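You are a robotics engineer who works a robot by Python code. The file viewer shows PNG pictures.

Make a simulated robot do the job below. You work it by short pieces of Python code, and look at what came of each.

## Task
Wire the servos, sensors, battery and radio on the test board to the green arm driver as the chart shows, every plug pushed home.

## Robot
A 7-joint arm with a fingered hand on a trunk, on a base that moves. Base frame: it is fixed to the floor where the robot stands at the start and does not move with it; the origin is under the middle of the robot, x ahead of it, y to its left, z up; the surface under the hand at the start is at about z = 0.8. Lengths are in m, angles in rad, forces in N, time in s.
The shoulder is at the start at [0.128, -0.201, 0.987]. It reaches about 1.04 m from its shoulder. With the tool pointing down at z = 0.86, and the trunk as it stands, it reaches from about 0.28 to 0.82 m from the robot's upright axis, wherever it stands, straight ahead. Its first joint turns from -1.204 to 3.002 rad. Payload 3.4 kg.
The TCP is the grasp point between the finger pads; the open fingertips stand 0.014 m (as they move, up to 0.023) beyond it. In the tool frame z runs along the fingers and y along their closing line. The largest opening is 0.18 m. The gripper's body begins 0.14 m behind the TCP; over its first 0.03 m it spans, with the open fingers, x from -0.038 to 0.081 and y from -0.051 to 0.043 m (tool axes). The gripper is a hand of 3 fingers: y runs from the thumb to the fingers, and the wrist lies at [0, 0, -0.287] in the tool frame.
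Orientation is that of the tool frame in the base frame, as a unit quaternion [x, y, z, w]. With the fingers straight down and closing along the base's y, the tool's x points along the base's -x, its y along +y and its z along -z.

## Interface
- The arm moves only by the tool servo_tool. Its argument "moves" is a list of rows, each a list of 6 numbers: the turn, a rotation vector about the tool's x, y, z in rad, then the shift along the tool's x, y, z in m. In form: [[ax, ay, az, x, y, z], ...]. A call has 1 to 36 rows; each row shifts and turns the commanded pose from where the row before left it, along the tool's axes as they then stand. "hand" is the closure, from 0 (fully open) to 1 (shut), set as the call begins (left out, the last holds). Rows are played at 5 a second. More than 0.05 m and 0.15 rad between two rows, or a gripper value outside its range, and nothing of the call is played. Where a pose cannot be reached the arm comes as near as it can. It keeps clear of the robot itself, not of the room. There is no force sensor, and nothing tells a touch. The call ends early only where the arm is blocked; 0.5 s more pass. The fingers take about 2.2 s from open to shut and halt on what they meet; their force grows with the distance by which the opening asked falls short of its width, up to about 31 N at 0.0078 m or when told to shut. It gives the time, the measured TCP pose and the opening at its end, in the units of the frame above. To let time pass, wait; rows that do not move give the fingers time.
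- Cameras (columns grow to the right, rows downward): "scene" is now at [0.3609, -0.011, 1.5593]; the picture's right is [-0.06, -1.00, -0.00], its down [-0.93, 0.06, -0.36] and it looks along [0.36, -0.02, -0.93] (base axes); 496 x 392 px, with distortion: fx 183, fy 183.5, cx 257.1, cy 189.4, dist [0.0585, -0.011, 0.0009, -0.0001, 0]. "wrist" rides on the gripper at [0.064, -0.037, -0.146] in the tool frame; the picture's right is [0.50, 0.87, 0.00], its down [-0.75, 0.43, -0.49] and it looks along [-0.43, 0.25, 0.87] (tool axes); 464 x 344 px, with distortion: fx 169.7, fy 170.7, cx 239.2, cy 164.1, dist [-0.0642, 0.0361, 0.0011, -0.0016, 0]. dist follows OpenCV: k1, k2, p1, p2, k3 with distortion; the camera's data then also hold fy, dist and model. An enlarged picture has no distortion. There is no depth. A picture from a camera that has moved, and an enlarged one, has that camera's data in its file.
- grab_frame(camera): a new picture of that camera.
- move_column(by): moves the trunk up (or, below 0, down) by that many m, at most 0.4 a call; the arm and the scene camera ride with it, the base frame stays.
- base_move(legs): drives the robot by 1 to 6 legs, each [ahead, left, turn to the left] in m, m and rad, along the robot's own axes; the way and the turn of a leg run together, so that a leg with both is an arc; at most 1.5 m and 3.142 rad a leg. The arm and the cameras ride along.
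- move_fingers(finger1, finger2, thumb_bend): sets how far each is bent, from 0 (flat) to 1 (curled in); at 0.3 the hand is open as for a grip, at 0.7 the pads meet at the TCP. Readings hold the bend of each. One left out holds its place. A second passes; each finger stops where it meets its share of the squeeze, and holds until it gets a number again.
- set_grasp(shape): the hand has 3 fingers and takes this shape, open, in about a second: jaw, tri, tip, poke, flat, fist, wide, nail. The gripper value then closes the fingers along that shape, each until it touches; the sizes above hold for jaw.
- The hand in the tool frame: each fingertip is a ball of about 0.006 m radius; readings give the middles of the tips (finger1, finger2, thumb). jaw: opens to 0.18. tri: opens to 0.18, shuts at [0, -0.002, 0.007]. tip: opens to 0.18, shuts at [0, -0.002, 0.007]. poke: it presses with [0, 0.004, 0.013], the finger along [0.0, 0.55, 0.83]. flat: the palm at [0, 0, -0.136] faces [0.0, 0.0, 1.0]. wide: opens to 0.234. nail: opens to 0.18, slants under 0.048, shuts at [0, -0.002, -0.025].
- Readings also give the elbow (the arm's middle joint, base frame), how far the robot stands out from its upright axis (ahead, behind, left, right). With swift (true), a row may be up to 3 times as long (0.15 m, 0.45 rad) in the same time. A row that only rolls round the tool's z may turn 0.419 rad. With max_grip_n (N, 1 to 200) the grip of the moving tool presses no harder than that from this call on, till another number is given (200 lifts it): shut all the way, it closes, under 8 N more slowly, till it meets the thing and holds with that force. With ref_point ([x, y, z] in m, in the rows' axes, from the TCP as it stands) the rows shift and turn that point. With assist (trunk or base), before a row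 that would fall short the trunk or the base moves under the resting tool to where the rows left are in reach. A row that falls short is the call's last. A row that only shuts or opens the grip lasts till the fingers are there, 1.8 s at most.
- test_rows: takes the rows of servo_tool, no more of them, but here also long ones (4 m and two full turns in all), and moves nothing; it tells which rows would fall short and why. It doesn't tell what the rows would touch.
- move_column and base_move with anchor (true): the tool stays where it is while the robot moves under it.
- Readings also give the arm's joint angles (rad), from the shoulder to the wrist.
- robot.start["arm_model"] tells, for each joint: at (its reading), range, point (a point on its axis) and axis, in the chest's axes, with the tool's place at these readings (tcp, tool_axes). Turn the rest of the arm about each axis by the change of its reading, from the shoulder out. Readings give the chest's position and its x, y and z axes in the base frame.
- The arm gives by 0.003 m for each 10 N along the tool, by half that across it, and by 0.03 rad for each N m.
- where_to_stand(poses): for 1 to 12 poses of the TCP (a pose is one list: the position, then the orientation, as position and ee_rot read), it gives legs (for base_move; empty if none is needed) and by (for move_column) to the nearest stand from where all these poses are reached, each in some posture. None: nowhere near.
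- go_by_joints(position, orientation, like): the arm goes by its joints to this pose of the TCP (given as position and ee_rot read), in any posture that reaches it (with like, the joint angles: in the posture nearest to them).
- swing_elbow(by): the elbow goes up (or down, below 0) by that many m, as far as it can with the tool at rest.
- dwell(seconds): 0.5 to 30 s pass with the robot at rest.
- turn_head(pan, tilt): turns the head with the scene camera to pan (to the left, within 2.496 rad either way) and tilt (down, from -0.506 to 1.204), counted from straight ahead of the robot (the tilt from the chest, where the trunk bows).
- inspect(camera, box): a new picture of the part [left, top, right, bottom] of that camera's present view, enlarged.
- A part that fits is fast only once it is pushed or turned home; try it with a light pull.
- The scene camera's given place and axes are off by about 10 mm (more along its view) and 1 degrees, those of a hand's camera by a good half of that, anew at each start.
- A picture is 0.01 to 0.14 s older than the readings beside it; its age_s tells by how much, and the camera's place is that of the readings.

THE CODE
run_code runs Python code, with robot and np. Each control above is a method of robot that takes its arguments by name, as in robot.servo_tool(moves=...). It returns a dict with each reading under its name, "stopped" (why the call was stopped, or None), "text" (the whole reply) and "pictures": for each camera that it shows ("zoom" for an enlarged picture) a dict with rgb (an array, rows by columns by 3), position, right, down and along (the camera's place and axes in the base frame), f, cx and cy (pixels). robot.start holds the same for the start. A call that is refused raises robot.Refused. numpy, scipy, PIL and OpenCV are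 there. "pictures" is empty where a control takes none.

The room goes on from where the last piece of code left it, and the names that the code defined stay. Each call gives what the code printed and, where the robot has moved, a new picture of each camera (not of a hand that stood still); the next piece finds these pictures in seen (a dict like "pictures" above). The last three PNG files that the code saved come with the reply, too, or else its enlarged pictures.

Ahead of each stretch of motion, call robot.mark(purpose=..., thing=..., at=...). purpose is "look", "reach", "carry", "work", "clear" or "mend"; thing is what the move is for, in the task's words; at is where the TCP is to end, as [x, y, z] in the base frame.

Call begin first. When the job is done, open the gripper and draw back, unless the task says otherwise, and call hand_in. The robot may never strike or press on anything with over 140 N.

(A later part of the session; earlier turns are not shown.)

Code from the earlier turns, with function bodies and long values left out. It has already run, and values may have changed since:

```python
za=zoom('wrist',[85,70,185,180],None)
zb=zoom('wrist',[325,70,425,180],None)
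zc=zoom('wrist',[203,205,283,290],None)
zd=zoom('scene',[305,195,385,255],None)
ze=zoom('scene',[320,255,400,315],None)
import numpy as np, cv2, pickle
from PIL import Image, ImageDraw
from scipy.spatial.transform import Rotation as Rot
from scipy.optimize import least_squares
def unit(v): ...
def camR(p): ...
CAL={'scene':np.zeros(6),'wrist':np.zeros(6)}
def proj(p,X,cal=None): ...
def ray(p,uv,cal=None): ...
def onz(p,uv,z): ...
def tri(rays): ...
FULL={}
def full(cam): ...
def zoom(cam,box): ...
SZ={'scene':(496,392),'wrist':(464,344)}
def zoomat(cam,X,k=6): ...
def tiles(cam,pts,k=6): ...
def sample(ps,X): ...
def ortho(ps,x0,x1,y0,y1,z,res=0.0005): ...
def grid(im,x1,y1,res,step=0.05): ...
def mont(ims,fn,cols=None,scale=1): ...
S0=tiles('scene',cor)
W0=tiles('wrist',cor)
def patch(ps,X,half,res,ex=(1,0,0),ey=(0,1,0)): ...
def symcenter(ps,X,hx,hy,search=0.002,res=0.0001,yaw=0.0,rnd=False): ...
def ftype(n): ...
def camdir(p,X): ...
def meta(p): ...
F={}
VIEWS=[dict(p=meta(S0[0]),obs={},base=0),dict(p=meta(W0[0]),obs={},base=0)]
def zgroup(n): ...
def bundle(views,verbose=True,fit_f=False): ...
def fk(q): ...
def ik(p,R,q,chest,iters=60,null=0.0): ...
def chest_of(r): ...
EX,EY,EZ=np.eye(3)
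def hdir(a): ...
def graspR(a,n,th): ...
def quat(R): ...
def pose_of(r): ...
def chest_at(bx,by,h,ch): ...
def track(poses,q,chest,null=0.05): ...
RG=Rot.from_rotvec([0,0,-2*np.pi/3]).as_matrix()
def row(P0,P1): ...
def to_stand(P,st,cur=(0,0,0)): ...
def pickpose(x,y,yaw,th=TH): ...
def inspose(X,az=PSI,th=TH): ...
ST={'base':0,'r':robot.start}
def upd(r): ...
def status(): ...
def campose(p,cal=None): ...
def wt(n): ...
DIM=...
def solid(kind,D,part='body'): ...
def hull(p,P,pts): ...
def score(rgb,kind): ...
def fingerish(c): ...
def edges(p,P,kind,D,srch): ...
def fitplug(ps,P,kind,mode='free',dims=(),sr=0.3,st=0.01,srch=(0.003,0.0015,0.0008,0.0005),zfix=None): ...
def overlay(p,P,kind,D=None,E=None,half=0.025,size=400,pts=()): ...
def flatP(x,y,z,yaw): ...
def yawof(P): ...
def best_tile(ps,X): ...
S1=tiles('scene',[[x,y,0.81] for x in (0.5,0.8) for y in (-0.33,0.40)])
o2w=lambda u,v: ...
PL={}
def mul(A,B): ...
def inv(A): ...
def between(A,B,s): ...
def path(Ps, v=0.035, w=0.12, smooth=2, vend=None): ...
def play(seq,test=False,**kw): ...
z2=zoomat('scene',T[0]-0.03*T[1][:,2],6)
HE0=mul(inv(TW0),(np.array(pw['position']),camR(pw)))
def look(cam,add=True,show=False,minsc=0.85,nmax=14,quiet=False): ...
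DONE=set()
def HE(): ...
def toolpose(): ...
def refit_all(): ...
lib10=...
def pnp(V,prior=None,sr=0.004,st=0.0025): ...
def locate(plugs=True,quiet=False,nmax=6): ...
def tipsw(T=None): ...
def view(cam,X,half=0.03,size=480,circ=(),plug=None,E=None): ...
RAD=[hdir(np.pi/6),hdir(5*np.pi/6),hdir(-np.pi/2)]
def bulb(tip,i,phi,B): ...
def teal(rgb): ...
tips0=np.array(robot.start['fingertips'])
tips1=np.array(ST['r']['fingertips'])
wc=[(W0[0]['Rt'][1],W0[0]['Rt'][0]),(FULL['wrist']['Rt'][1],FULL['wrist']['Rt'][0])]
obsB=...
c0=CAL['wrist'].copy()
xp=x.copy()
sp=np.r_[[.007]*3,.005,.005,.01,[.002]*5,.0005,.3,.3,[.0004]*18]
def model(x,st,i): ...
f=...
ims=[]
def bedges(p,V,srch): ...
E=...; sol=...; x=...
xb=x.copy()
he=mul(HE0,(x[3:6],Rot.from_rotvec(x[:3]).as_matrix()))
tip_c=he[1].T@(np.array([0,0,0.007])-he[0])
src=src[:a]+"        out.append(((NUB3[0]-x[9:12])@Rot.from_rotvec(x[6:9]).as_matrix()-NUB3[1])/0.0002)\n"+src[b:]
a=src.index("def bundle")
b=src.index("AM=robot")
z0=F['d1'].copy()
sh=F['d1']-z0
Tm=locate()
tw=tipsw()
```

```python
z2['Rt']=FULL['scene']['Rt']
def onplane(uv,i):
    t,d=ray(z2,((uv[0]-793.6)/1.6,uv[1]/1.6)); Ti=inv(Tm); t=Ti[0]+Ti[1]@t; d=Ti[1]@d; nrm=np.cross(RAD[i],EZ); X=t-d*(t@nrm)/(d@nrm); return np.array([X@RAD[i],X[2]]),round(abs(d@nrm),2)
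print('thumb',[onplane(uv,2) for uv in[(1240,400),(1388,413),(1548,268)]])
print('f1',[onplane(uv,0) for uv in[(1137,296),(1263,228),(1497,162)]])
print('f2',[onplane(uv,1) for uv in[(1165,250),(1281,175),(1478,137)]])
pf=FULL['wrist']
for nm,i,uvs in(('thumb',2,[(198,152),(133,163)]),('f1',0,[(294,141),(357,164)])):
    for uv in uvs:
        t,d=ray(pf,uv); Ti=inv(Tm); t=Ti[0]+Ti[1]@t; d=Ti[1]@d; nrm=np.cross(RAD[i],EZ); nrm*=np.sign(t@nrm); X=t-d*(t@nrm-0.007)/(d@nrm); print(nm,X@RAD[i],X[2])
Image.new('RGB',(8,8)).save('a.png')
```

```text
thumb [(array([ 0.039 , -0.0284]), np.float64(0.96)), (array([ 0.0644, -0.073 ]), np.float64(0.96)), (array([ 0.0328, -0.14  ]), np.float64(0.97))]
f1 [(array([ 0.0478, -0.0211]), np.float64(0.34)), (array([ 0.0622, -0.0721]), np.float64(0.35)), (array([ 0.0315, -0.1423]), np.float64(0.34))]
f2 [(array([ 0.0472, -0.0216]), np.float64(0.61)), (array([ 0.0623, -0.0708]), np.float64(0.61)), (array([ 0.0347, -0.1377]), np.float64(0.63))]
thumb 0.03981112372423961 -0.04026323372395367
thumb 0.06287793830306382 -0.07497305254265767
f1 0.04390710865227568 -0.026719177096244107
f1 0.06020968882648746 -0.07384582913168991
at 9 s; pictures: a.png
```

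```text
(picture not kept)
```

```python
lib11=r'''
ZT=0.8; RB=0.0055
PSI=float(np.arctan2(*(F['dA']-F['dD']+F['d1']-F['d4']+F['svB']-F['svW'])[1::-1])); RBo=Rot.from_rotvec([0,0,PSI]).as_matrix()
def finger_pts(rho,i,z=0.007):
    M=np.array([0.032,-0.14]);Tp=np.array([rho,z]);d=Tp-M;L=np.linalg.norm(d);l1,l2=0.0736,0.0906
    a=np.arccos(np.clip((l1*l1+L*L-l2*l2)/(2*l1*L),-1,1)); b=np.arctan2(d[0],d[1])+a; Pp=M+l1*np.array([np.sin(b),np.cos(b)])
    s=np.linspace(0,1,31)[:,None]; q=np.r_[Tp+s*(Pp-Tp),Pp+s[::2]*(M-Pp)]; r=np.r_[np.linspace(RB,0.008,31),np.full(16,0.009)]
    return q[:,:1]*RAD[i]+q[:,1:]*EZ,r
def hand_pts(rhos):
    P=[];Rr=[];lab=[]
    for i in range(3):
        p,r=finger_pts(rhos[i],i);P+=list(p);Rr+=list(r);lab+=[('f1','f2','th')[i]+'.%d'%k for k in range(len(r))]
    for z in(-0.15,-0.17,-0.19):
        for a in np.arange(12)*np.pi/6: P.append(hdir(a)*0.037+[0,0,z]);Rr.append(0.015);lab.append('palm')
    for z in(-0.22,-0.25,-0.287,-0.32): P.append([0,0,z]);Rr.append(0.05 if z>-0.24 else 0.062);lab.append('wrist')
    for s in(-0.015,0,0.015): P.append(np.array([0.068,-0.04,-0.158])+s*hdir(np.pi/3));Rr.append(0.018);lab.append('cam')
    P.append([0.075,-0.043,-0.19]);Rr.append(0.015);lab.append('cam')
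    return np.array(P),np.array(Rr),lab
def boxes():
    B={}
    def add(n,c,off,h,top): B[n]=(np.r_[(c+RBo@np.r_[off,0])[:2],(top+ZT)/2],RBo,np.r_[h,(top-ZT)/2])
    c=(F['dA']+F['d4']+F['dD']+F['d1'])/4; add('driver',c,[0,0],[0.092,0.084],c[2]); add('board',c,[0.0335,0.0],[0.1445,0.29],0.81)
    for k in 'BSEW':
        s=F['sv'+k]; add('servo'+k,s,[0,-0.017],[0.016,0.034],s[2]); add('svlab'+k,s,[0,-0.07],[0.012,0.048],s[2]+0.003)
        s=F['sn'+k]; add('sensor'+k,s,[0,0.018],[0.015,0.034],s[2]); add('snlab'+k,s,[0,0.085],[0.011,0.034],s[2]); add('knob'+k,s,[0,0.036],[0.01,0.01],s[2]+0.008); add('shaft'+k,s,[0,0.036],[0.003,0.003],s[2]+0.025)
    add('battery',F['bat'],[0,0.036],[0.02,0.052],F['bat'][2]); add('radio',F['rad'],[0,-0.025],[0.02,0.04],F['rad'][2])
    B['table']=(np.array([0.66,0,ZT-0.02]),RBo,np.array([0.40,1.5,0.02]))
    if 'chart' in ST: B['chart']=ST['chart']
    for n,P in PL.items():
        D=DIM[n[0]]; B[n]=(P[0],P[1],np.array([D['L'],D['W'],D.get('T',D['W'])])/2)
    for n in DONE:
        B['in_'+n]=(F[n]+[0,0,0.01],RBo,np.array([0.006,0.008,0.01])); B['cab_'+n]=(F[n]+[0,0,0.032],RBo,np.array([0.003,0.003,0.012]))
    return B
def clear(T,rhos,skip=(),top=4,B=None):
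    P,Rr,lab=hand_pts(rhos); P=P@T[1].T+T[0]; out=[]
    for n,(c,R,h) in (B or boxes()).items():
        if n in skip: continue
        q=np.abs((P-c)@R)-h; d=np.linalg.norm(np.maximum(q,0),axis=1)+np.minimum(q.max(1),0)-Rr; i=d.argmin(); out.append((round(float(d[i])*1e3,1),n,lab[i]))
    return sorted(out)[:top]
def rho_c(kind,W=None): return ((W or DIM[kind]['W'])/2+RB)/np.cos(np.pi/6)
def hand_for(rho): return float(1-2*(rho-RB)/0.18)
def pick_T(P,kind,th,ax=-0.0055,h=0.0065,W=None):
    a=unit(P[1][:,0]*[1,1,0]); G=graspR(a,EZ,th); D=DIM[kind]
    pin=P[0]+a*ax; pin[2]=P[0][2]-(D.get('T',D['W'])/2 if W is None else D['W']/2)+h
    return pin-G@np.array([0,rho_c(kind,W)/2,0.007]),G@RG
def seat(sock,kind,az=None,up=0.0):
    n=-hdir(PSI if az is None else az); a=-EZ
    return F[sock]+EZ*(DIM[kind]['L']/2+up),np.stack([a,np.cross(n,a),n],1)
'''
exec(lib11); open('lib.py','a').write(lib11)
DIM['w'].update(L=0.0198,W=0.016,T=0.010); 
for n in('w1L','w1R'): PL[n]=(np.r_[PL[n][0][:2]-[0.0015,0],0.805],PL[n][1])
for deg in (35,38,42,45):
    th=np.radians(deg); Tg=pick_T(PL['o1L'],'o',th); rc=rho_c('o')
    print(deg,'open',clear(Tg,[0.0182]*3,skip=('o1L',))); print('   shut',clear(Tg,[0.006,rc,rc],top=3))
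    inh=mul(inv(Tg),PL['o1L']); Ti=mul(seat('svB','o'),inv(inh)); print('   seat',clear(Ti,[0.006,rc,rc]))
    print('   ',play([(Tg[0]+[0,0,.01],Tg[1]),Tg,(Tg[0]+[0,0,.08],Tg[1]),(Ti[0]+[0,0,.04],Ti[1]),Ti],test=True))
```

```text
35 open [(-10.2, 'radio', 'th.31'), (-3.7, 'o2L', 'f2.7'), (-1.6, 'board', 'th.9'), (-0.3, 'table', 'f2.0')]
   shut [(-8.9, 'radio', 'th.31'), (-1.6, 'o2L', 'f2.8'), (-0.0, 'o1L', 'f2.0')]
   seat [(2.1, 'servoB', 'f1.0'), (9.7, 'svlabB', 'th.0'), (10.1, 'servoS', 'f1.6'), (20.4, 'svlabS', 'f1.8')]
    every row is in reach
38 open [(-6.3, 'radio', 'th.28'), (-2.9, 'o2L', 'f2.6'), (-0.6, 'board', 'th.9'), (-0.3, 'table', 'f2.0')]
   shut [(-5.9, 'radio', 'th.31'), (-0.8, 'o2L', 'f2.7'), (-0.0, 'o1L', 'f2.0')]
   seat [(1.5, 'servoB', 'f1.0'), (8.7, 'servoS', 'f1.7'), (9.7, 'svlabB', 'th.0'), (19.5, 'svlabS', 'f1.8')]
    every row is in reach
42 open [(-2.5, 'radio', 'th.27'), (-2.1, 'o2L', 'f2.6'), (-0.2, 'table', 'f2.0'), (0.6, 'board', 'th.8')]
   shut [(-1.4, 'radio', 'th.27'), (-0.0, 'o1L', 'f2.0'), (0.1, 'o2L', 'f2.6')]
   seat [(0.8, 'servoB', 'f1.0'), (6.7, 'servoS', 'f1.7'), (9.7, 'svlabB', 'th.0'), (18.3, 'svlabS', 'f1.9')]
    every row is in reach
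45 open [(-1.6, 'o2L', 'f2.5'), (-0.1, 'radio', 'th.25'), (-0.1, 'table', 'f2.0'), (1.4, 'board', 'th.7')]
   shut [(-0.0, 'o1L', 'f2.0'), (0.6, 'o2L', 'f2.6'), (0.9, 'table', 'f2.0')]
   seat [(0.3, 'servoB', 'f1.0'), (5.1, 'servoS', 'f1.8'), (9.7, 'svlabB', 'th.0'), (15.3, 'servoE', 'f1.25')]
    every row is in reach
at 9 s; pictures: scene, wrist
```

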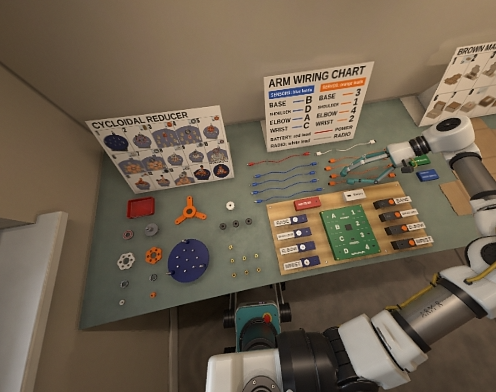

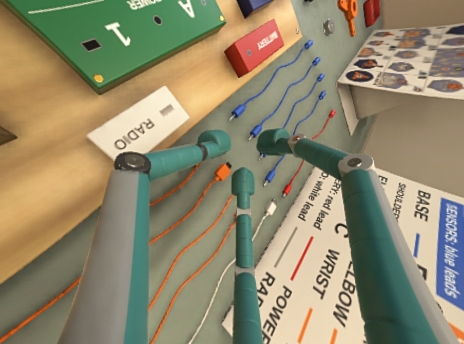

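```python
im=ortho(S0,0.25,0.60,-0.30,0.33,0.834,0.0005); t=campose(S0[0])[1]
for n,(c,R,h) in boxes().items():
    if n in('table',) or n in PL: continue
    C=np.array([c+R@(h*[a,b,1]) for a,b in((1,1),(1,-1),(-1,-1),(-1,1))]); C=t+(C-t)*((0.834-t[2])/(C[:,2]-t[2]))[:,None]
    cv2.polylines(im,[np.c_[(0.33-C[:,1])/.0005,(0.60-C[:,0])/.0005].round().astype(np.int32)],True,(0,255,255),1)
Image.fromarray(im).save('a.png')
for deg in (45,47,49):
    th=np.radians(deg); Tg=pick_T(PL['o1L'],'o',th,ax=-0.006,h=0.007)
    print(deg,'open',clear(Tg,[0.0178]*3,skip=('o1L',)))
    inh=mul(inv(Tg),PL['o1L']); Ti=mul(seat('svB','o'),inv(inh)); print('   seat',clear(Ti,[0.006,rc,rc]))
```

```text
45 open [(-0.9, 'o2L', 'f2.5'), (0.5, 'radio', 'th.25'), (0.5, 'table', 'f2.0'), (2.1, 'board', 'th.7')]
   seat [(0.8, 'servoB', 'f1.0'), (5.5, 'servoS', 'f1.8'), (10.1, 'svlabB', 'th.0'), (15.7, 'servoE', 'f1.24')]
47 open [(-0.7, 'o2L', 'f2.5'), (0.5, 'table', 'f2.0'), (2.0, 'radio', 'th.24'), (2.5, 'board', 'th.7')]
   seat [(0.4, 'servoB', 'f1.0'), (4.4, 'servoS', 'f1.8'), (10.1, 'svlabB', 'th.0'), (12.8, 'servoE', 'f1.25')]
49 open [(-0.4, 'o2L', 'f2.5'), (0.6, 'table', 'f2.0'), (2.9, 'board', 'th.7'), (3.4, 'radio', 'th.23')]
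   seat [(0.1, 'servoB', 'f1.0'), (3.3, 'servoS', 'f1.8'), (9.9, 'servoE', 'f1.25'), (10.1, 'svlabB', 'th.0')]
at 9 s; pictures: a.png
```

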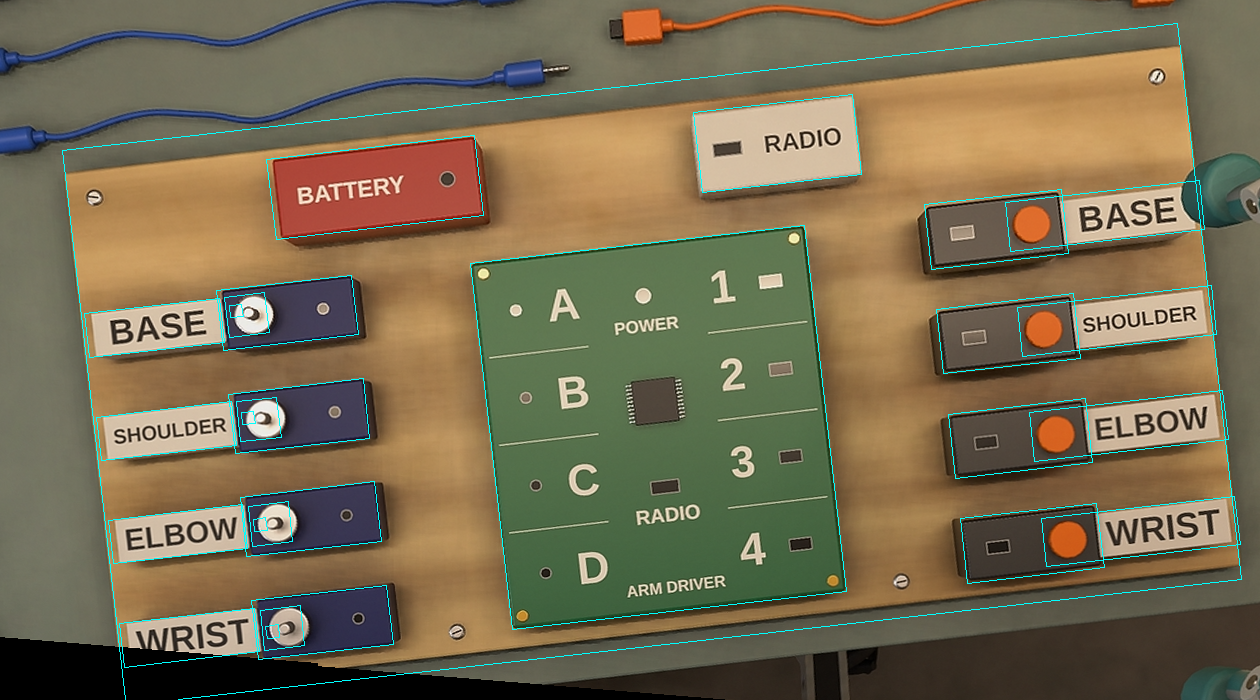

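```python
src=open('lib.py').read().replace("[0.0335,0.0],[0.1445,0.29]","[0.0325,0.0],[0.1345,0.289]"); a=src.index("def boxes");b=src.index("def clear"); exec(src[a:b]); open('lib.py','w').write(src)
lib12=r'''
def tocmd(T):
    Tm=ST['tool']; C=ST['cmd']; return T[0]+(C[0]-Tm[0]),T[1]@Tm[1].T@C[1]
def up(T,d): return T[0]+np.array([0,0,d]),T[1]
def shift(T,v): return T[0]+np.array(v,float),T[1]
def go(Ts,v=0.035,w=0.12,smooth=2,test=False,tail=(),**kw):
    seq=path([ST['cmd']]+[tocmd(T) for T in Ts],v,w,smooth)+[tocmd(T) for T in tail]
    r=play(seq,test=test,**kw)
    if not test: ST['tool']=(list(Ts)+list(tail))[-1]; ST['aim']=ST['tool']
    return r
def err(T,Tm=None):
    Tm=Tm or ST['tool']; print('tool-aim mm',((Tm[0]-T[0])*1e3).round(2),'mrad',(Rot.from_matrix(Tm[1]@T[1].T).as_rotvec()*1e3).round(0))
'''
exec(lib12); open('lib.py','a').write(lib12)
th=np.radians(46); Tg=pick_T(PL['o1L'],'o',th,ax=-0.006,h=0.007)
robot.mark(purpose='reach',thing='orange lead for the BASE servo, first plug',at=[float(v) for v in Tg[0]])
r=go([up(Tg,0.03),up(Tg,0.007)],v=0.02,hand=hand_for(0.0182))
Tm=locate(); err(up(Tg,0.007)); look('scene',add=False); tw=tipsw(); print(tw,r['fingertips'])
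c=[(X,RB) for X in tw]; P=PL['o1L']
mont([view('scene',P[0],0.04,600,c,[(P,'o')]),view('wrist',P[0],0.035,600,c,[(P,'o')])],'a.png')
```

```text
rows 6 t 10.3 read-cmd mm [-0.9  3.9  1.4] mrad [ 7. -2.  0.] gap 0.0247 bend [0.64, 0.65, 0.65] elbow z 1.1256
locate 2 ['o1L', 'b1R', 'o3L', 'o4L', 'b4R', 'r1R'] rms 0.88 sd [0.12 0.11 0.23] vis-read mm [-0.4  0.2  0.3] mrad [-3. -1.  4.]
tool-aim mm [ 0.45 -0.33 -0.59] mrad [ 6. -4.  3.]
scene 25 feat; pnp rms 0.17 d [-0.3  0.3 -0.2  0.   0.3 -0.1]
[[0.5951 0.0224 0.8318]
 [0.6131 0.0031 0.8119]
 [0.5811 0.0013 0.8109]] [[0.0165, 0.0092, 0.0071], [-0.0165, 0.009, 0.0069], [-0.0006, -0.0188, 0.0081]]
at 10 s; pictures: scene, wrist, a.png
```

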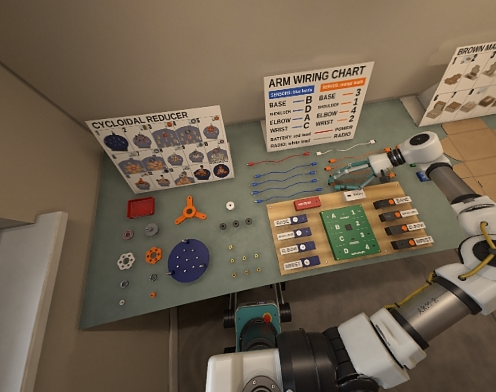

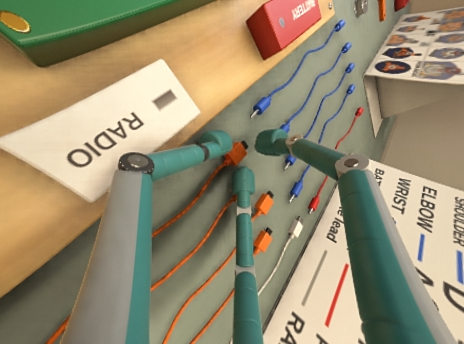

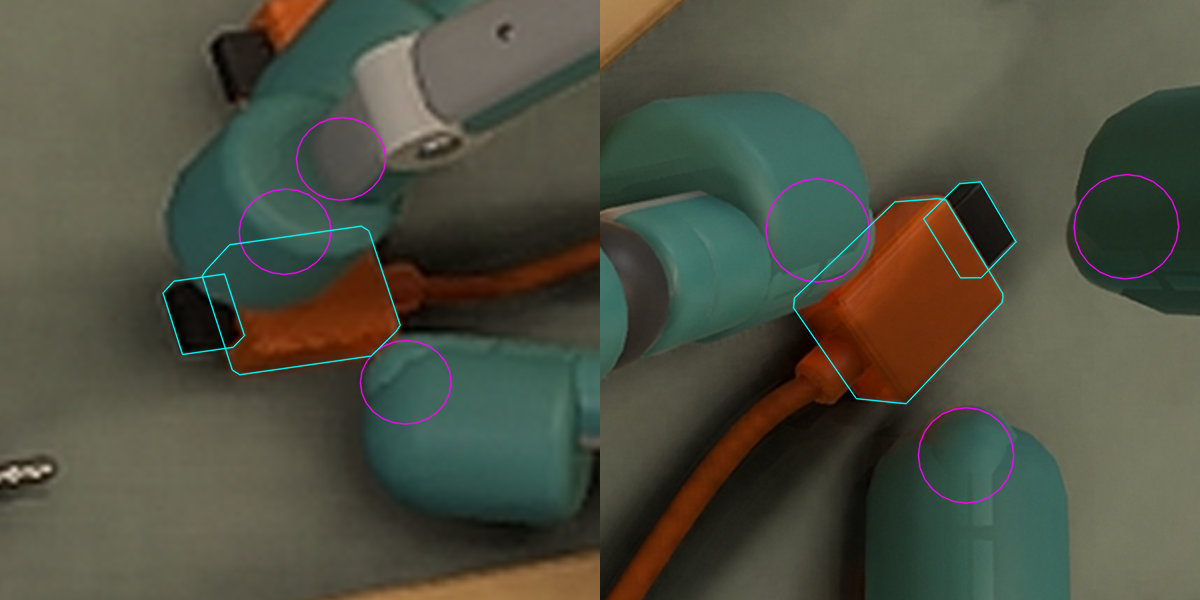

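```python
r=go([up(Tg,0.001)],v=0.01)
Tm=locate(); err(up(Tg,0.001)); look('scene',add=False); tw=tipsw(); print(tw,r['fingertips'])
c=[(X,RB) for X in tw]; P=PL['o1L']
mont([view('scene',P[0],0.04,500,c,[(P,'o'),(PL['o2L'],'o')]),view('wrist',P[0],0.035,500,c,[(P,'o')])],'a.png')
```

```text
rows 1 t 11.2 read-cmd mm [-2.7  3.4  3.6] mrad [ 4. -7. 10.] gap 0.0238 bend [0.64, 0.66, 0.65] elbow z 1.1227
locate 2 ['o1L', 'b1R', 'o3L', 'o4L', 'b4R', 'r1R'] rms 0.89 sd [0.12 0.11 0.23] vis-read mm [ 1.   0.9 -0.7] mrad [-4. -0. -3.]
tool-aim mm [-0.32  0.23  1.3 ] mrad [-4. -4.  3.]
scene 26 feat; pnp rms 0.24 d [ 0.3  0.2  0.  -0.3  0.4 -0.2]
[[0.5943 0.023  0.8275]
 [0.6105 0.0054 0.8099]
 [0.5803 0.0017 0.8068]] [[0.0165, 0.0092, 0.0071], [-0.0132, 0.009, 0.0068], [-0.0006, -0.0188, 0.0081]]
at 11 s; pictures: scene, wrist, a.png
```

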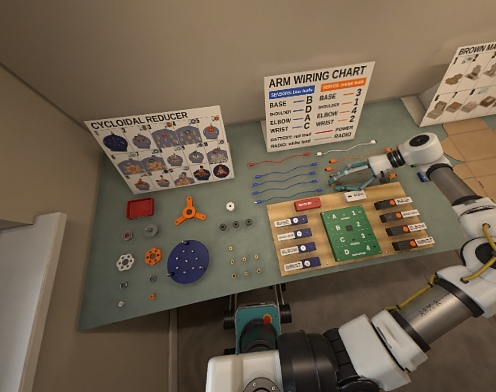

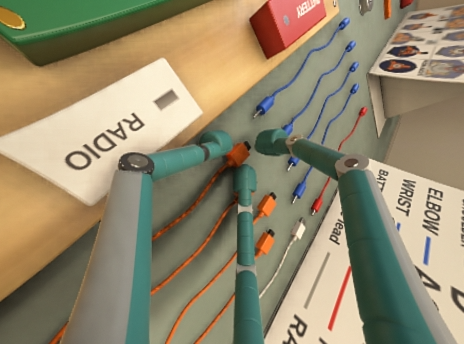

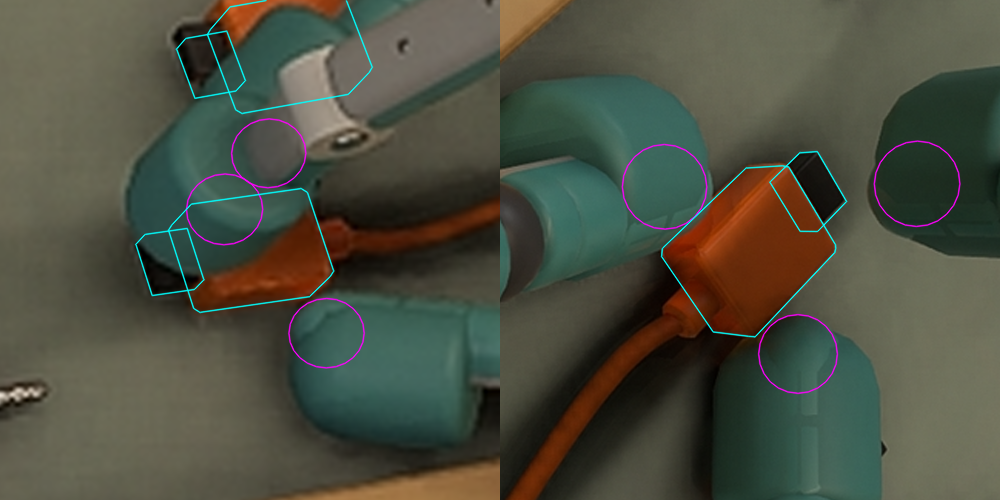

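```python
def bulbw(i,T=None):
    T=T or ST['tool']; return bulb(np.array(ST['r']['fingertips'][i]),i,xb[13],xb[6:12])@T[1].T+T[0]
def sdbox(P,b):
    c,R,h=b; q=np.abs((P-c)@R)-h; return np.linalg.norm(np.maximum(q,0),axis=1)+np.minimum(q.max(1),0)
B=boxes()
for i in range(3):
    V=bulbw(i); Vb=np.concatenate([V[:32]*(1-s)+V[32:64]*s for s in np.linspace(0,1,10)]+[V]); print(i,'min z',V[:,2].min().round(4),{n:round(sdbox(Vb,B[n]).min()*1e3,1) for n in('o2L','o1L','board')})
print(clear(Tm,[0.0188,0.016,0.0188]))
mont([view('scene',tw[1],0.05,700,(),[(PL['o2L'],'o')]),view('wrist',tw[1],0.05,700,(),[(PL['o2L'],'o')])],'a.png')
```

```text
0 min z 0.822 {'o2L': np.float64(31.5), 'o1L': np.float64(12.4), 'board': np.float64(36.2)}
1 min z 0.7964 {'o2L': np.float64(-5.0), 'o1L': np.float64(0.9), 'board': np.float64(50.4)}
2 min z 0.7932 {'o2L': np.float64(35.9), 'o1L': np.float64(3.0), 'board': np.float64(2.1)}
[(0.4, 'o1L', 'f2.0'), (2.4, 'radio', 'th.24'), (2.4, 'table', 'th.0'), (2.5, 'o2L', 'f2.5')]
at 11 s; pictures: a.png
```

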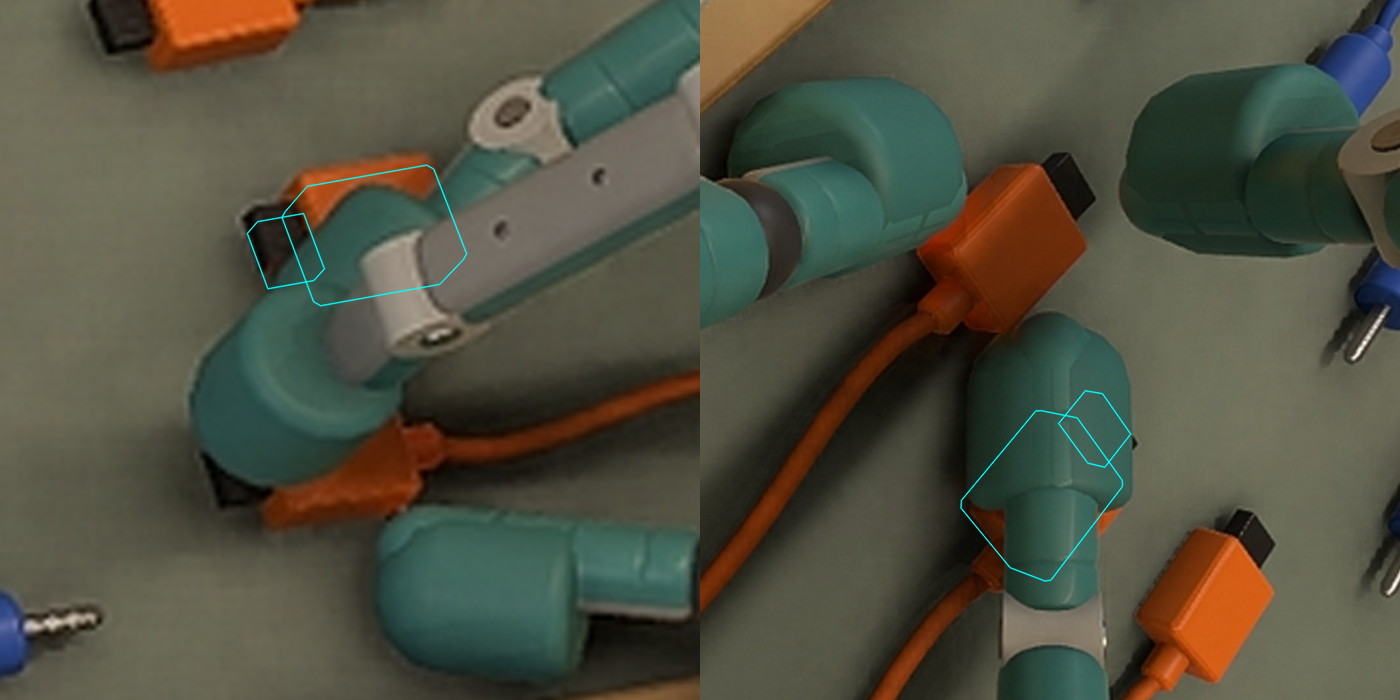

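```python
r=play([shift(ST['cmd'],[-0.0006,0,0])],hand=hand_for(0.0163))
Tm=locate(); err(Tg); look('scene',add=False,quiet=True); tw=tipsw(); print(tw,r['fingertips'])
c=[(X,RB) for X in tw]; P=PL['o1L']
mont([view('scene',P[0],0.04,500,c,[(P,'o'),(PL['o2L'],'o')]),view('wrist',P[0],0.035,500,c,[(P,'o')])],'a.png')
```

```text
rows 1 t 12.1 read-cmd mm [-1.   3.3  1.6] mrad [ 4. -7. 10.] gap 0.0199 bend [0.65, 0.66, 0.66] elbow z 1.1231
locate 2 ['b1R', 'o3L', 'o4L', 'b4R', 'r1R'] rms 0.9 sd [0.12 0.11 0.24] vis-read mm [-0.7  1.4  0.6] mrad [-2. -0. -3.]
tool-aim mm [-0.96  0.58  1.54] mrad [-3. -4.  3.]
[[0.5945 0.0202 0.8251]
 [0.6091 0.0064 0.809 ]
 [0.5816 0.0032 0.8068]] [[0.0132, 0.008, 0.0061], [-0.0125, 0.0086, 0.0074], [-0.0005, -0.0164, 0.0082]]
at 12 s; pictures: scene, wrist, a.png
```

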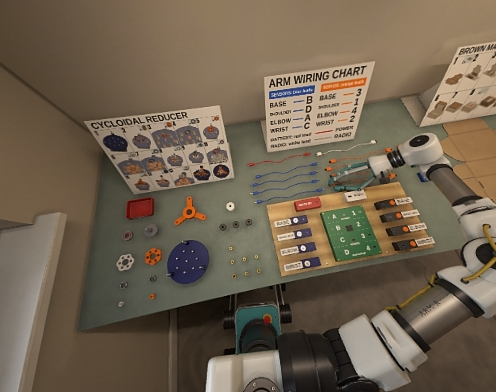

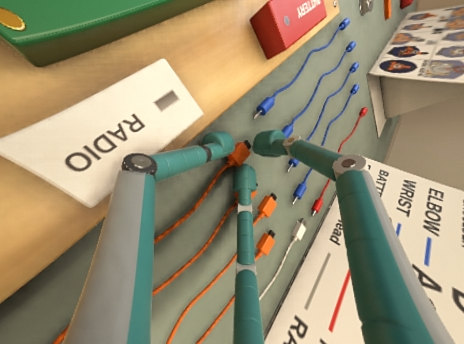

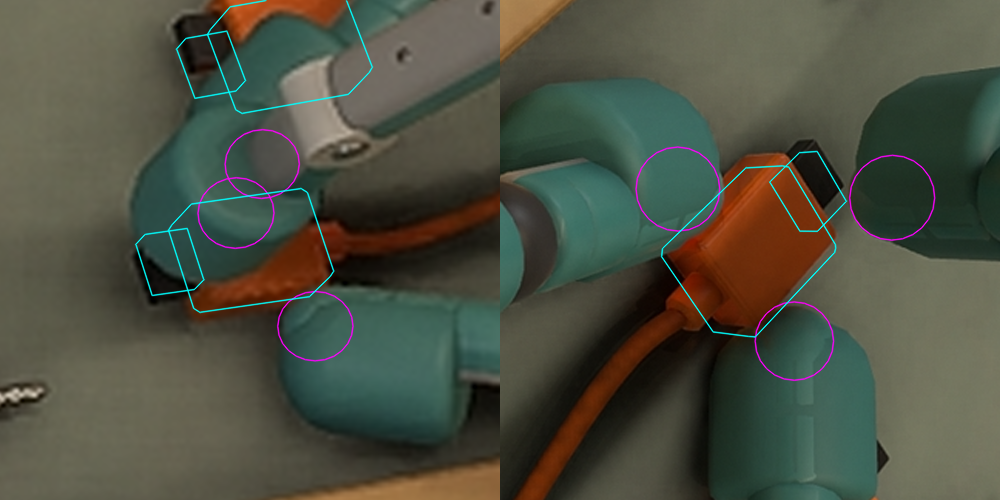

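```python
C=ST['cmd']; pin=tw[1:].mean(0); dR=Rot.from_rotvec(PL['o1L'][1][:,0]*0.02).as_matrix()
Tn=(pin+dR@(Tm[0]-pin)+[-0.0012,0,-0.0015],dR@Tm[1]); print(np.array(r['fingertips'])@Tn[1].T+Tn[0],clear(Tn,[0.0155]*3))
r=go([Tn])
Tm=locate(); err(Tn); look('scene',add=False,quiet=True); tw=tipsw(); print(tw,r['fingertips'])
c=[(X,RB) for X in tw]; P=PL['o1L']
ps=[zoomat('wrist',P[0],5),zoomat('scene',P[0],6)]; Pc,Dc,info,E=fitplug(ps,P,'o'); print(Pc,info); print((tw-Pc[0])@Pc[1]*1e3)
mont([view('scene',P[0],0.04,500,c,[(Pc,'o'),(PL['o2L'],'o')]),view('wrist',P[0],0.035,500,c,[(Pc,'o')])],'a.png')
```

```text
[[0.5937 0.0203 0.8236]
 [0.6079 0.0064 0.8072]
 [0.5804 0.0032 0.8056]] [(-1.8, 'o1L', 'f2.0'), (1.1, 'table', 'f2.0'), (2.1, 'radio', 'th.24'), (2.2, 'o2L', 'f2.6')]
rows 1 t 12.9 read-cmd mm [-1.2  3.2  3.1] mrad [ 0. -9.  4.] gap 0.0221 bend [0.65, 0.66, 0.65] elbow z 1.123
locate 2 ['o1L', 'b1R', 'o3L', 'o4L', 'b4R', 'r1R'] rms 3.26 sd [0.12 0.11 0.24] vis-read mm [-0.2  0.8  0.7] mrad [-4.  2. -1.]
tool-aim mm [ 0.34 -0.76  1.66] mrad [-5. -1. -5.]
[[0.5931 0.0215 0.8252]
 [0.6081 0.0039 0.808 ]
 [0.5795 0.0015 0.8078]] [[0.0149, 0.0081, 0.0075], [-0.0139, 0.0074, 0.0069], [-0.0001, -0.0177, 0.0072]]
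(array([0.5941, 0.0099, 0.8051]), array([[-0.1139, -0.9933,  0.02  ],
       [ 0.9935, -0.1139, -0.0027],
       [ 0.005 ,  0.0195,  0.9998]])) {'n': [46, 26], 'rms': 0.28, 'sd': array([19.13, 23.26, 10.5 ,  0.11,  0.14,  0.24])}
[[ 11.7481  -0.0197  20.0055]
 [ -7.5879 -13.1591   3.1602]
 [ -6.729   15.4632   2.41  ]]
at 13 s; pictures: scene, wrist, a.png
```

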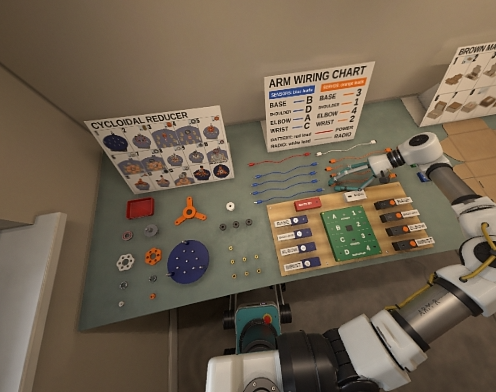

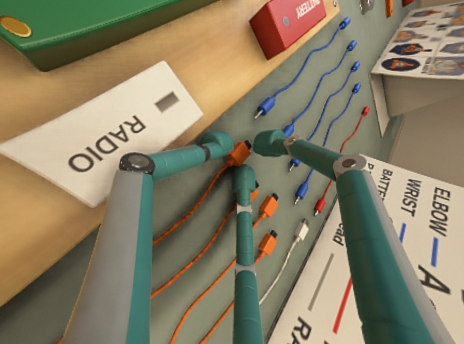

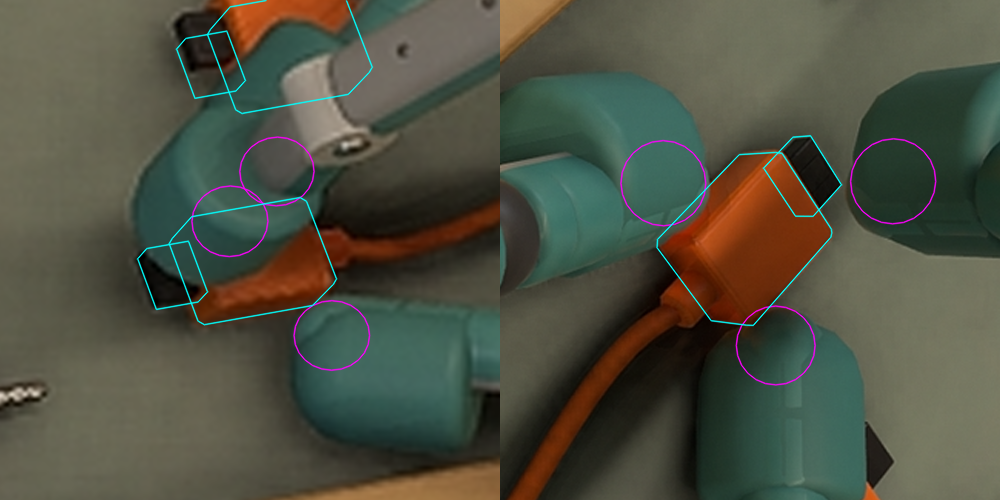

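```python
PL['o1L']=Pc; held=PL.pop('o1L'); o2=PL.pop('o2L')
r=play([ST['cmd']],hand=1.0); print(r['text'])
Tm=locate(); look('scene',add=False,quiet=True); tw=tipsw(); print(tw)
c=[(X,RB) for X in tw]; P=held
ps=[zoomat('wrist',P[0],5),zoomat('scene',P[0],6)]; Pc,Dc,info,E=fitplug(ps,P,'o'); print(Pc,info); print((tw-Pc[0])@Pc[1]*1e3)
mont([view('scene',P[0],0.04,500,c,[(Pc,'o')]),view('wrist',P[0],0.035,500,c,[(Pc,'o')])],'a.png')
```

```text
rows 1 t 14.1 read-cmd mm [-2.3  2.9  3.7] mrad [ 0. -4.  1.] gap 0.0136 bend [0.7, 0.66, 0.66] elbow z 1.1216
clock: 14.1
position: [0.5939, 0.0031, 0.8188]
ee_rot: [0.437, 0.819, 0.311, -0.206]
finger_gap: 0.0136
shape: jaw
bend: [0.7, 0.66, 0.66]
fingertips: [[0.0038, 0.0017, 0.007], [-0.0118, 0.0089, 0.0072], [-0.0001, -0.0153, 0.007]]
joint angles: [-0.429, 2.215, 0.14, 1.164, -0.091, 1.478, 2.093]
elbow: [0.2614, -0.1242, 1.1216]
joints allow a turn about the tool's z of: [1.222, -5.411]
trunk travel left (down, up): [-0.1, 0.442]
robot x, y, heading: [-0.0602, 0.3809, 0.004]
stands out: [0.722, 0.269, 0.252, 0.681]
chest position: [0.0547, 0.3726, 0.9893]
chest axes: [[0.9277, 0.008, -0.3734], [-0.0063, 1.0, 0.0057], [0.3734, -0.0029, 0.9277]]
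head pan, tilt: [-0.063, 1.201]
locate 2 ['b1R', 'o3L', 'b2R', 'o4L', 'b4R', 'r1R'] rms 0.91 sd [0.12 0.11 0.24] vis-read mm [ 0.8  0.8 -1.2] mrad [-2. -1.  1.]
[[0.5936 0.0117 0.8154]
 [0.608  0.0057 0.8082]
 [0.5814 0.0021 0.8075]]
(array([0.5939, 0.0103, 0.8052]), array([[-0.145 , -0.9891, -0.0255],
       [ 0.9891, -0.1443, -0.0299],
       [ 0.0259, -0.0295,  0.9992]])) {'n': [28, 23], 'rms': 0.47, 'sd': array([36.35, 27.48, 17.29,  0.13,  0.19,  0.29])}
[[  1.682   -0.2617  10.156 ]
 [ -6.4919 -13.4257   2.7305]
 [ -6.1947  13.4533   2.803 ]]
at 14 s; pictures: scene, wrist, a.png
```

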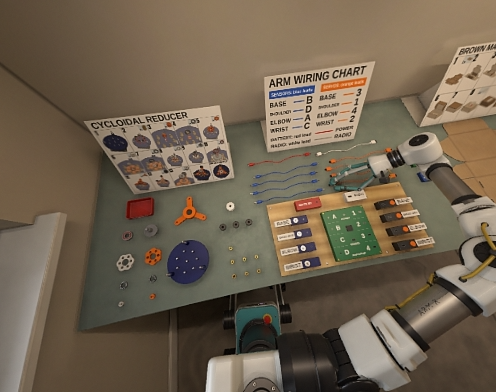

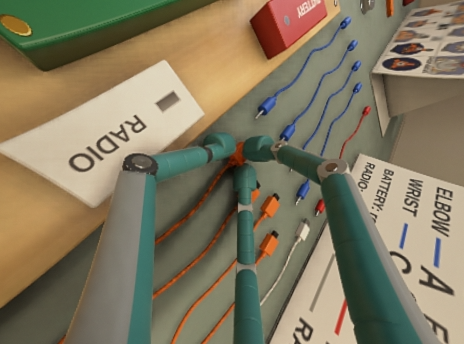

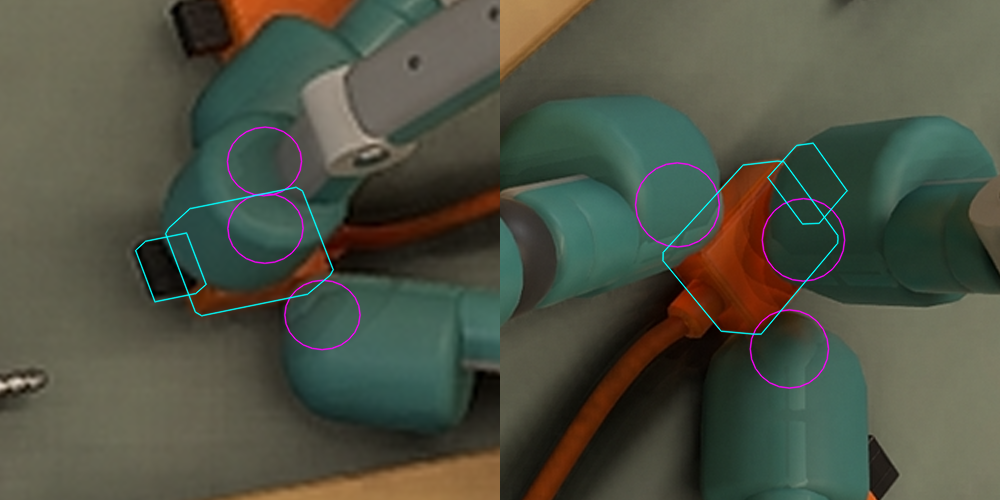

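```python
inh0=mul(inv(Tm),Pc); zw0=zoomat('wrist',Pc[0],6)
robot.mark(purpose='carry',thing='orange lead, plug into the BASE servo',at=[float(v) for v in F['svB']+[0,0,0.012]])
r=go([up(Tm,0.04)],v=0.012); print(r['fingertips'])
Tm=locate(); look('scene',add=False,quiet=True); tw=tipsw(); P=mul(Tm,inh0)
c=[(X,RB) for X in tw]
mont([view('scene',P[0],0.03,500,c,[(P,'o')]),view('wrist',P[0],0.025,500,(),[(P,'o')]),view('scene',P[0]+[0,-0.12,-0.03],0.16,500)],'a.png')
```

```text
rows 6 t 15.9 read-cmd mm [-1.9  1.4  1. ] mrad [-0. -1.  2.] gap 0.0 bend [0.77, 0.72, 0.7] elbow z 1.1373
[[-0.0152, -0.0058, -0.0002], [0.006, 0.0054, 0.0051], [0.0001, -0.003, 0.0071]]
locate 3 ['b1R', 'b2R', 'r1R'] rms 0.66 sd [0.15 0.14 0.14] vis-read mm [ 0.6  1.8 -0.2] mrad [ 1. -0. -0.]
at 23 s; pictures: scene, wrist, a.png
```

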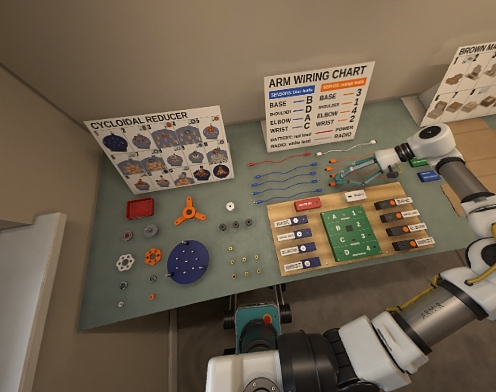

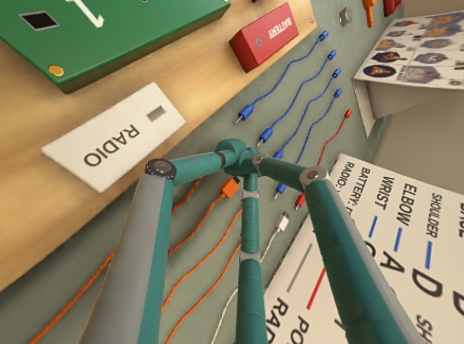

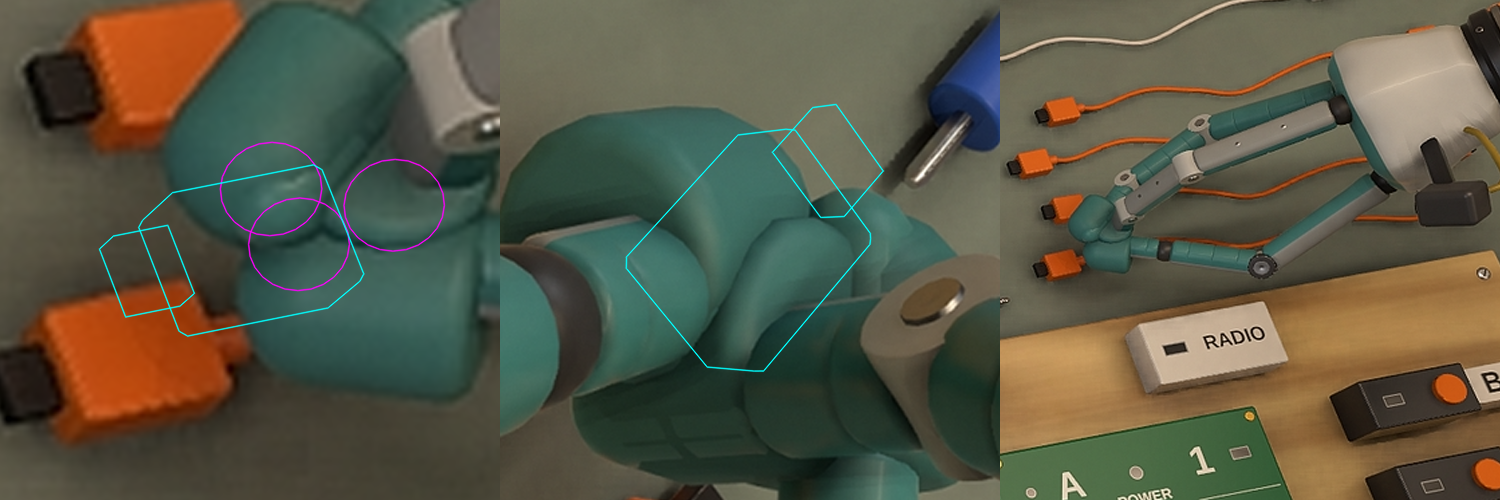

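```python
src=open('lib.py').read()
src=src.replace("r=np.r_[np.linspace(RB,0.008,31),np.full(16,0.009)]","r=np.r_[np.interp(np.arange(31),[0,5,26,30],[0.0065,0.0082,0.0085,0.0105]),np.full(16,0.0095)]"); a=src.index("def finger_pts");b=src.index("def hand_pts"); exec(src[a:b]); open('lib.py','w').write(src)
look('scene',add=False,quiet=True)
for n,P in(('o1L',Pc),('o2L',shift(o2,[0.003,0,0]))):
    P=flatP(P[0][0],P[0][1],0.805,yawof(P)); z=zoomat('scene',P[0]); PL[n],Dc,info,E=fitplug([z],P,'o','flat',zfix=0.0002); print(n,PL[n][0],yawof(PL[n]),info)
for deg in (46,48,50):
    Tg=pick_T(PL['o1L'],'o',np.radians(deg),ax=-0.0062,h=0.007); print(deg,clear(Tg,[0.0178]*3,skip=('o1L',)))
mont([view('scene',PL['o1L'][0]+[0.015,0,0],0.04,500,(),[(PL['o1L'],'o'),(PL['o2L'],'o')])],'a.png')
```

```text
o1L [0.596  0.0092 0.805 ] 1.6972576931941206 {'n': [70], 'rms': 0.64, 'sd': array([ 3.  ,  3.13, 12.35,  0.11,  0.16,  0.2 ])}
o2L [ 0.635  -0.0044  0.805 ] 1.6732731210527882 {'n': [44], 'rms': 0.34, 'sd': array([ 3.  ,  3.02, 15.13,  0.12,  0.19,  0.2 ])}
46 [(-0.5, 'o2L', 'f2.7'), (-0.4, 'table', 'f2.0'), (2.6, 'radio', 'th.27'), (9.3, 'board', 'th.11')]
48 [(-0.3, 'table', 'f2.0'), (-0.2, 'o2L', 'f2.6'), (4.1, 'radio', 'th.24'), (9.9, 'board', 'th.10')]
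50 [(-0.3, 'table', 'f2.0'), (0.2, 'o2L', 'f2.6'), (5.3, 'radio', 'th.23'), (10.4, 'board', 'th.10')]
at 28 s; pictures: a.png
```

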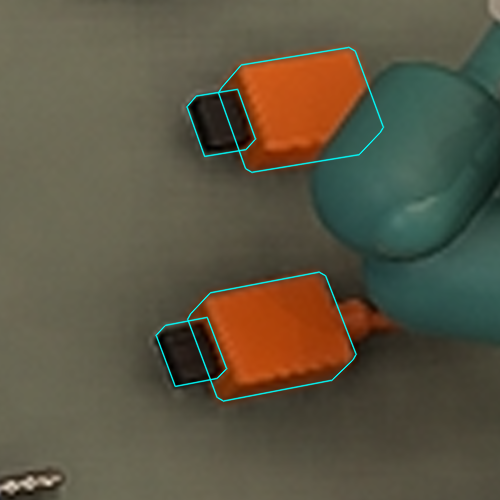

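```python
Tg=pick_T(PL['o1L'],'o',np.radians(48),ax=-0.0062,h=0.0072)
robot.mark(purpose='mend',thing='orange lead, first plug: grip it anew',at=[float(v) for v in Tg[0]])
r=go([up(Tg,0.02),Tg],v=0.008,hand=hand_for(0.0178))
Tm=locate(); err(Tg); look('scene',add=False,quiet=True); tw=tipsw(); print(tw,r['fingertips'])
c=[(X,RB) for X in tw]; P=PL['o1L']
mont([view('scene',P[0],0.04,500,c,[(P,'o'),(PL['o2L'],'o')]),view('wrist',P[0],0.035,500,c,[(P,'o')])],'a.png')
```

```text
rows 7 t 30.6 read-cmd mm [-1.4  2.   3.4] mrad [ 3. -1.  1.] gap 0.0232 bend [0.65, 0.66, 0.65] elbow z 1.1264
locate 2 ['o1L', 'b1R', 'o3L', 'o4L', 'b4R', 'r1R'] rms 0.88 sd [0.13 0.11 0.23] vis-read mm [ 0.   1.9 -0.9] mrad [-2.  1.  2.]
tool-aim mm [-0.18  0.7   1.67] mrad [-1.  1.  1.]
[[0.5942 0.024  0.8255]
 [0.611  0.0059 0.8094]
 [0.5815 0.001  0.8074]] [[0.0161, 0.0095, 0.0083], [-0.0134, 0.0091, 0.0068], [-0.0003, -0.0179, 0.0076]]
at 31 s; pictures: scene, wrist, a.png
```

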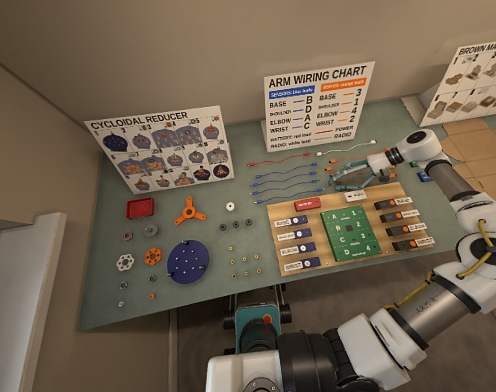

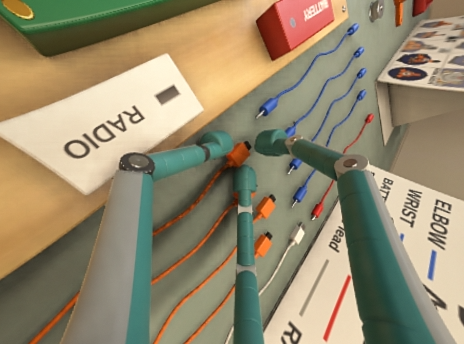

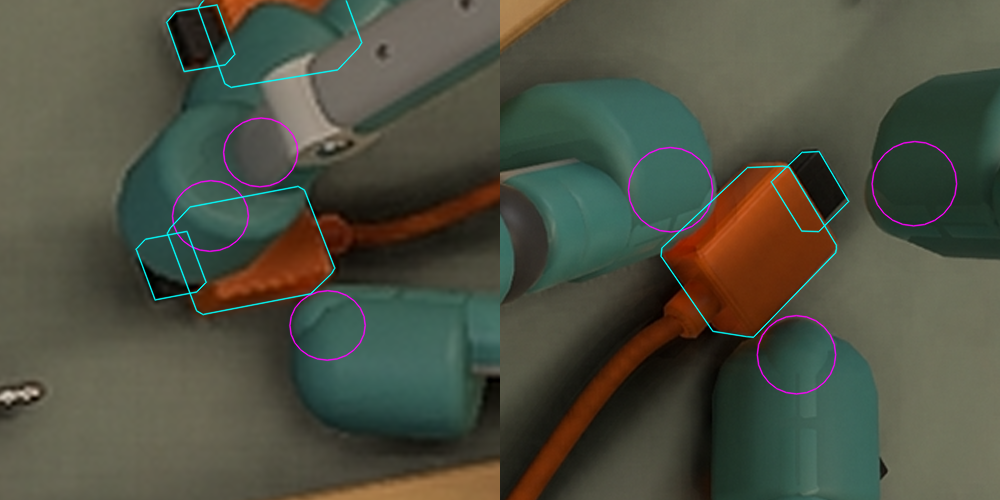

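```python
def viewb(cam,X,half,size=520,fingers=(0,1,2),plug=()):
    R,t=campose(FULL[cam]); d=(X-t)@R[:,2]; k=float(np.clip(SZ[cam][1]/(2.1*half/d*FULL[cam]['f']),1,6)); p=zoomat(cam,X,k)
    ppm=p['f']/d; c=proj(p,X); k=size/(2*half*ppm); M=np.array([[k,0,size/2-k*c[0]],[0,k,size/2-k*c[1]]]); im=cv2.warpAffine(np.ascontiguousarray(p['rgb']),M,(size,size),flags=cv2.INTER_CUBIC)
    im=np.clip(255*(im/255.)**0.7,0,255).astype(np.uint8)
    T=lambda uv:(uv@M[:,:2].T+M[:,2]).astype(np.float32)
    for i in fingers: cv2.polylines(im,[cv2.convexHull(T(proj(p,bulbw(i)))).round().astype(np.int32)],True,(255,0,255),1)
    for P,kind in plug: cv2.polylines(im,[T(hull(p,P,solid(kind,DIM[kind]))[0]).round().astype(np.int32)],True,(0,255,255),1)
    return im
mont([viewb('scene',tw[2]+[-0.005,-0.008,0],0.025,fingers=(2,)),viewb('scene',PL['o2L'][0],0.03,fingers=(1,),plug=[(PL['o2L'],'o')]),viewb('wrist',tw[1]+[0.005,-0.008,0.004],0.03,fingers=(1,),plug=[(PL['o2L'],'o')])],'a.png')
print([bulbw(i)[:,2].min() for i in range(3)])
```

```text
[np.float64(0.8200564527413605), np.float64(0.795966325915021), np.float64(0.7939929045071697)]
at 31 s; pictures: a.png
```

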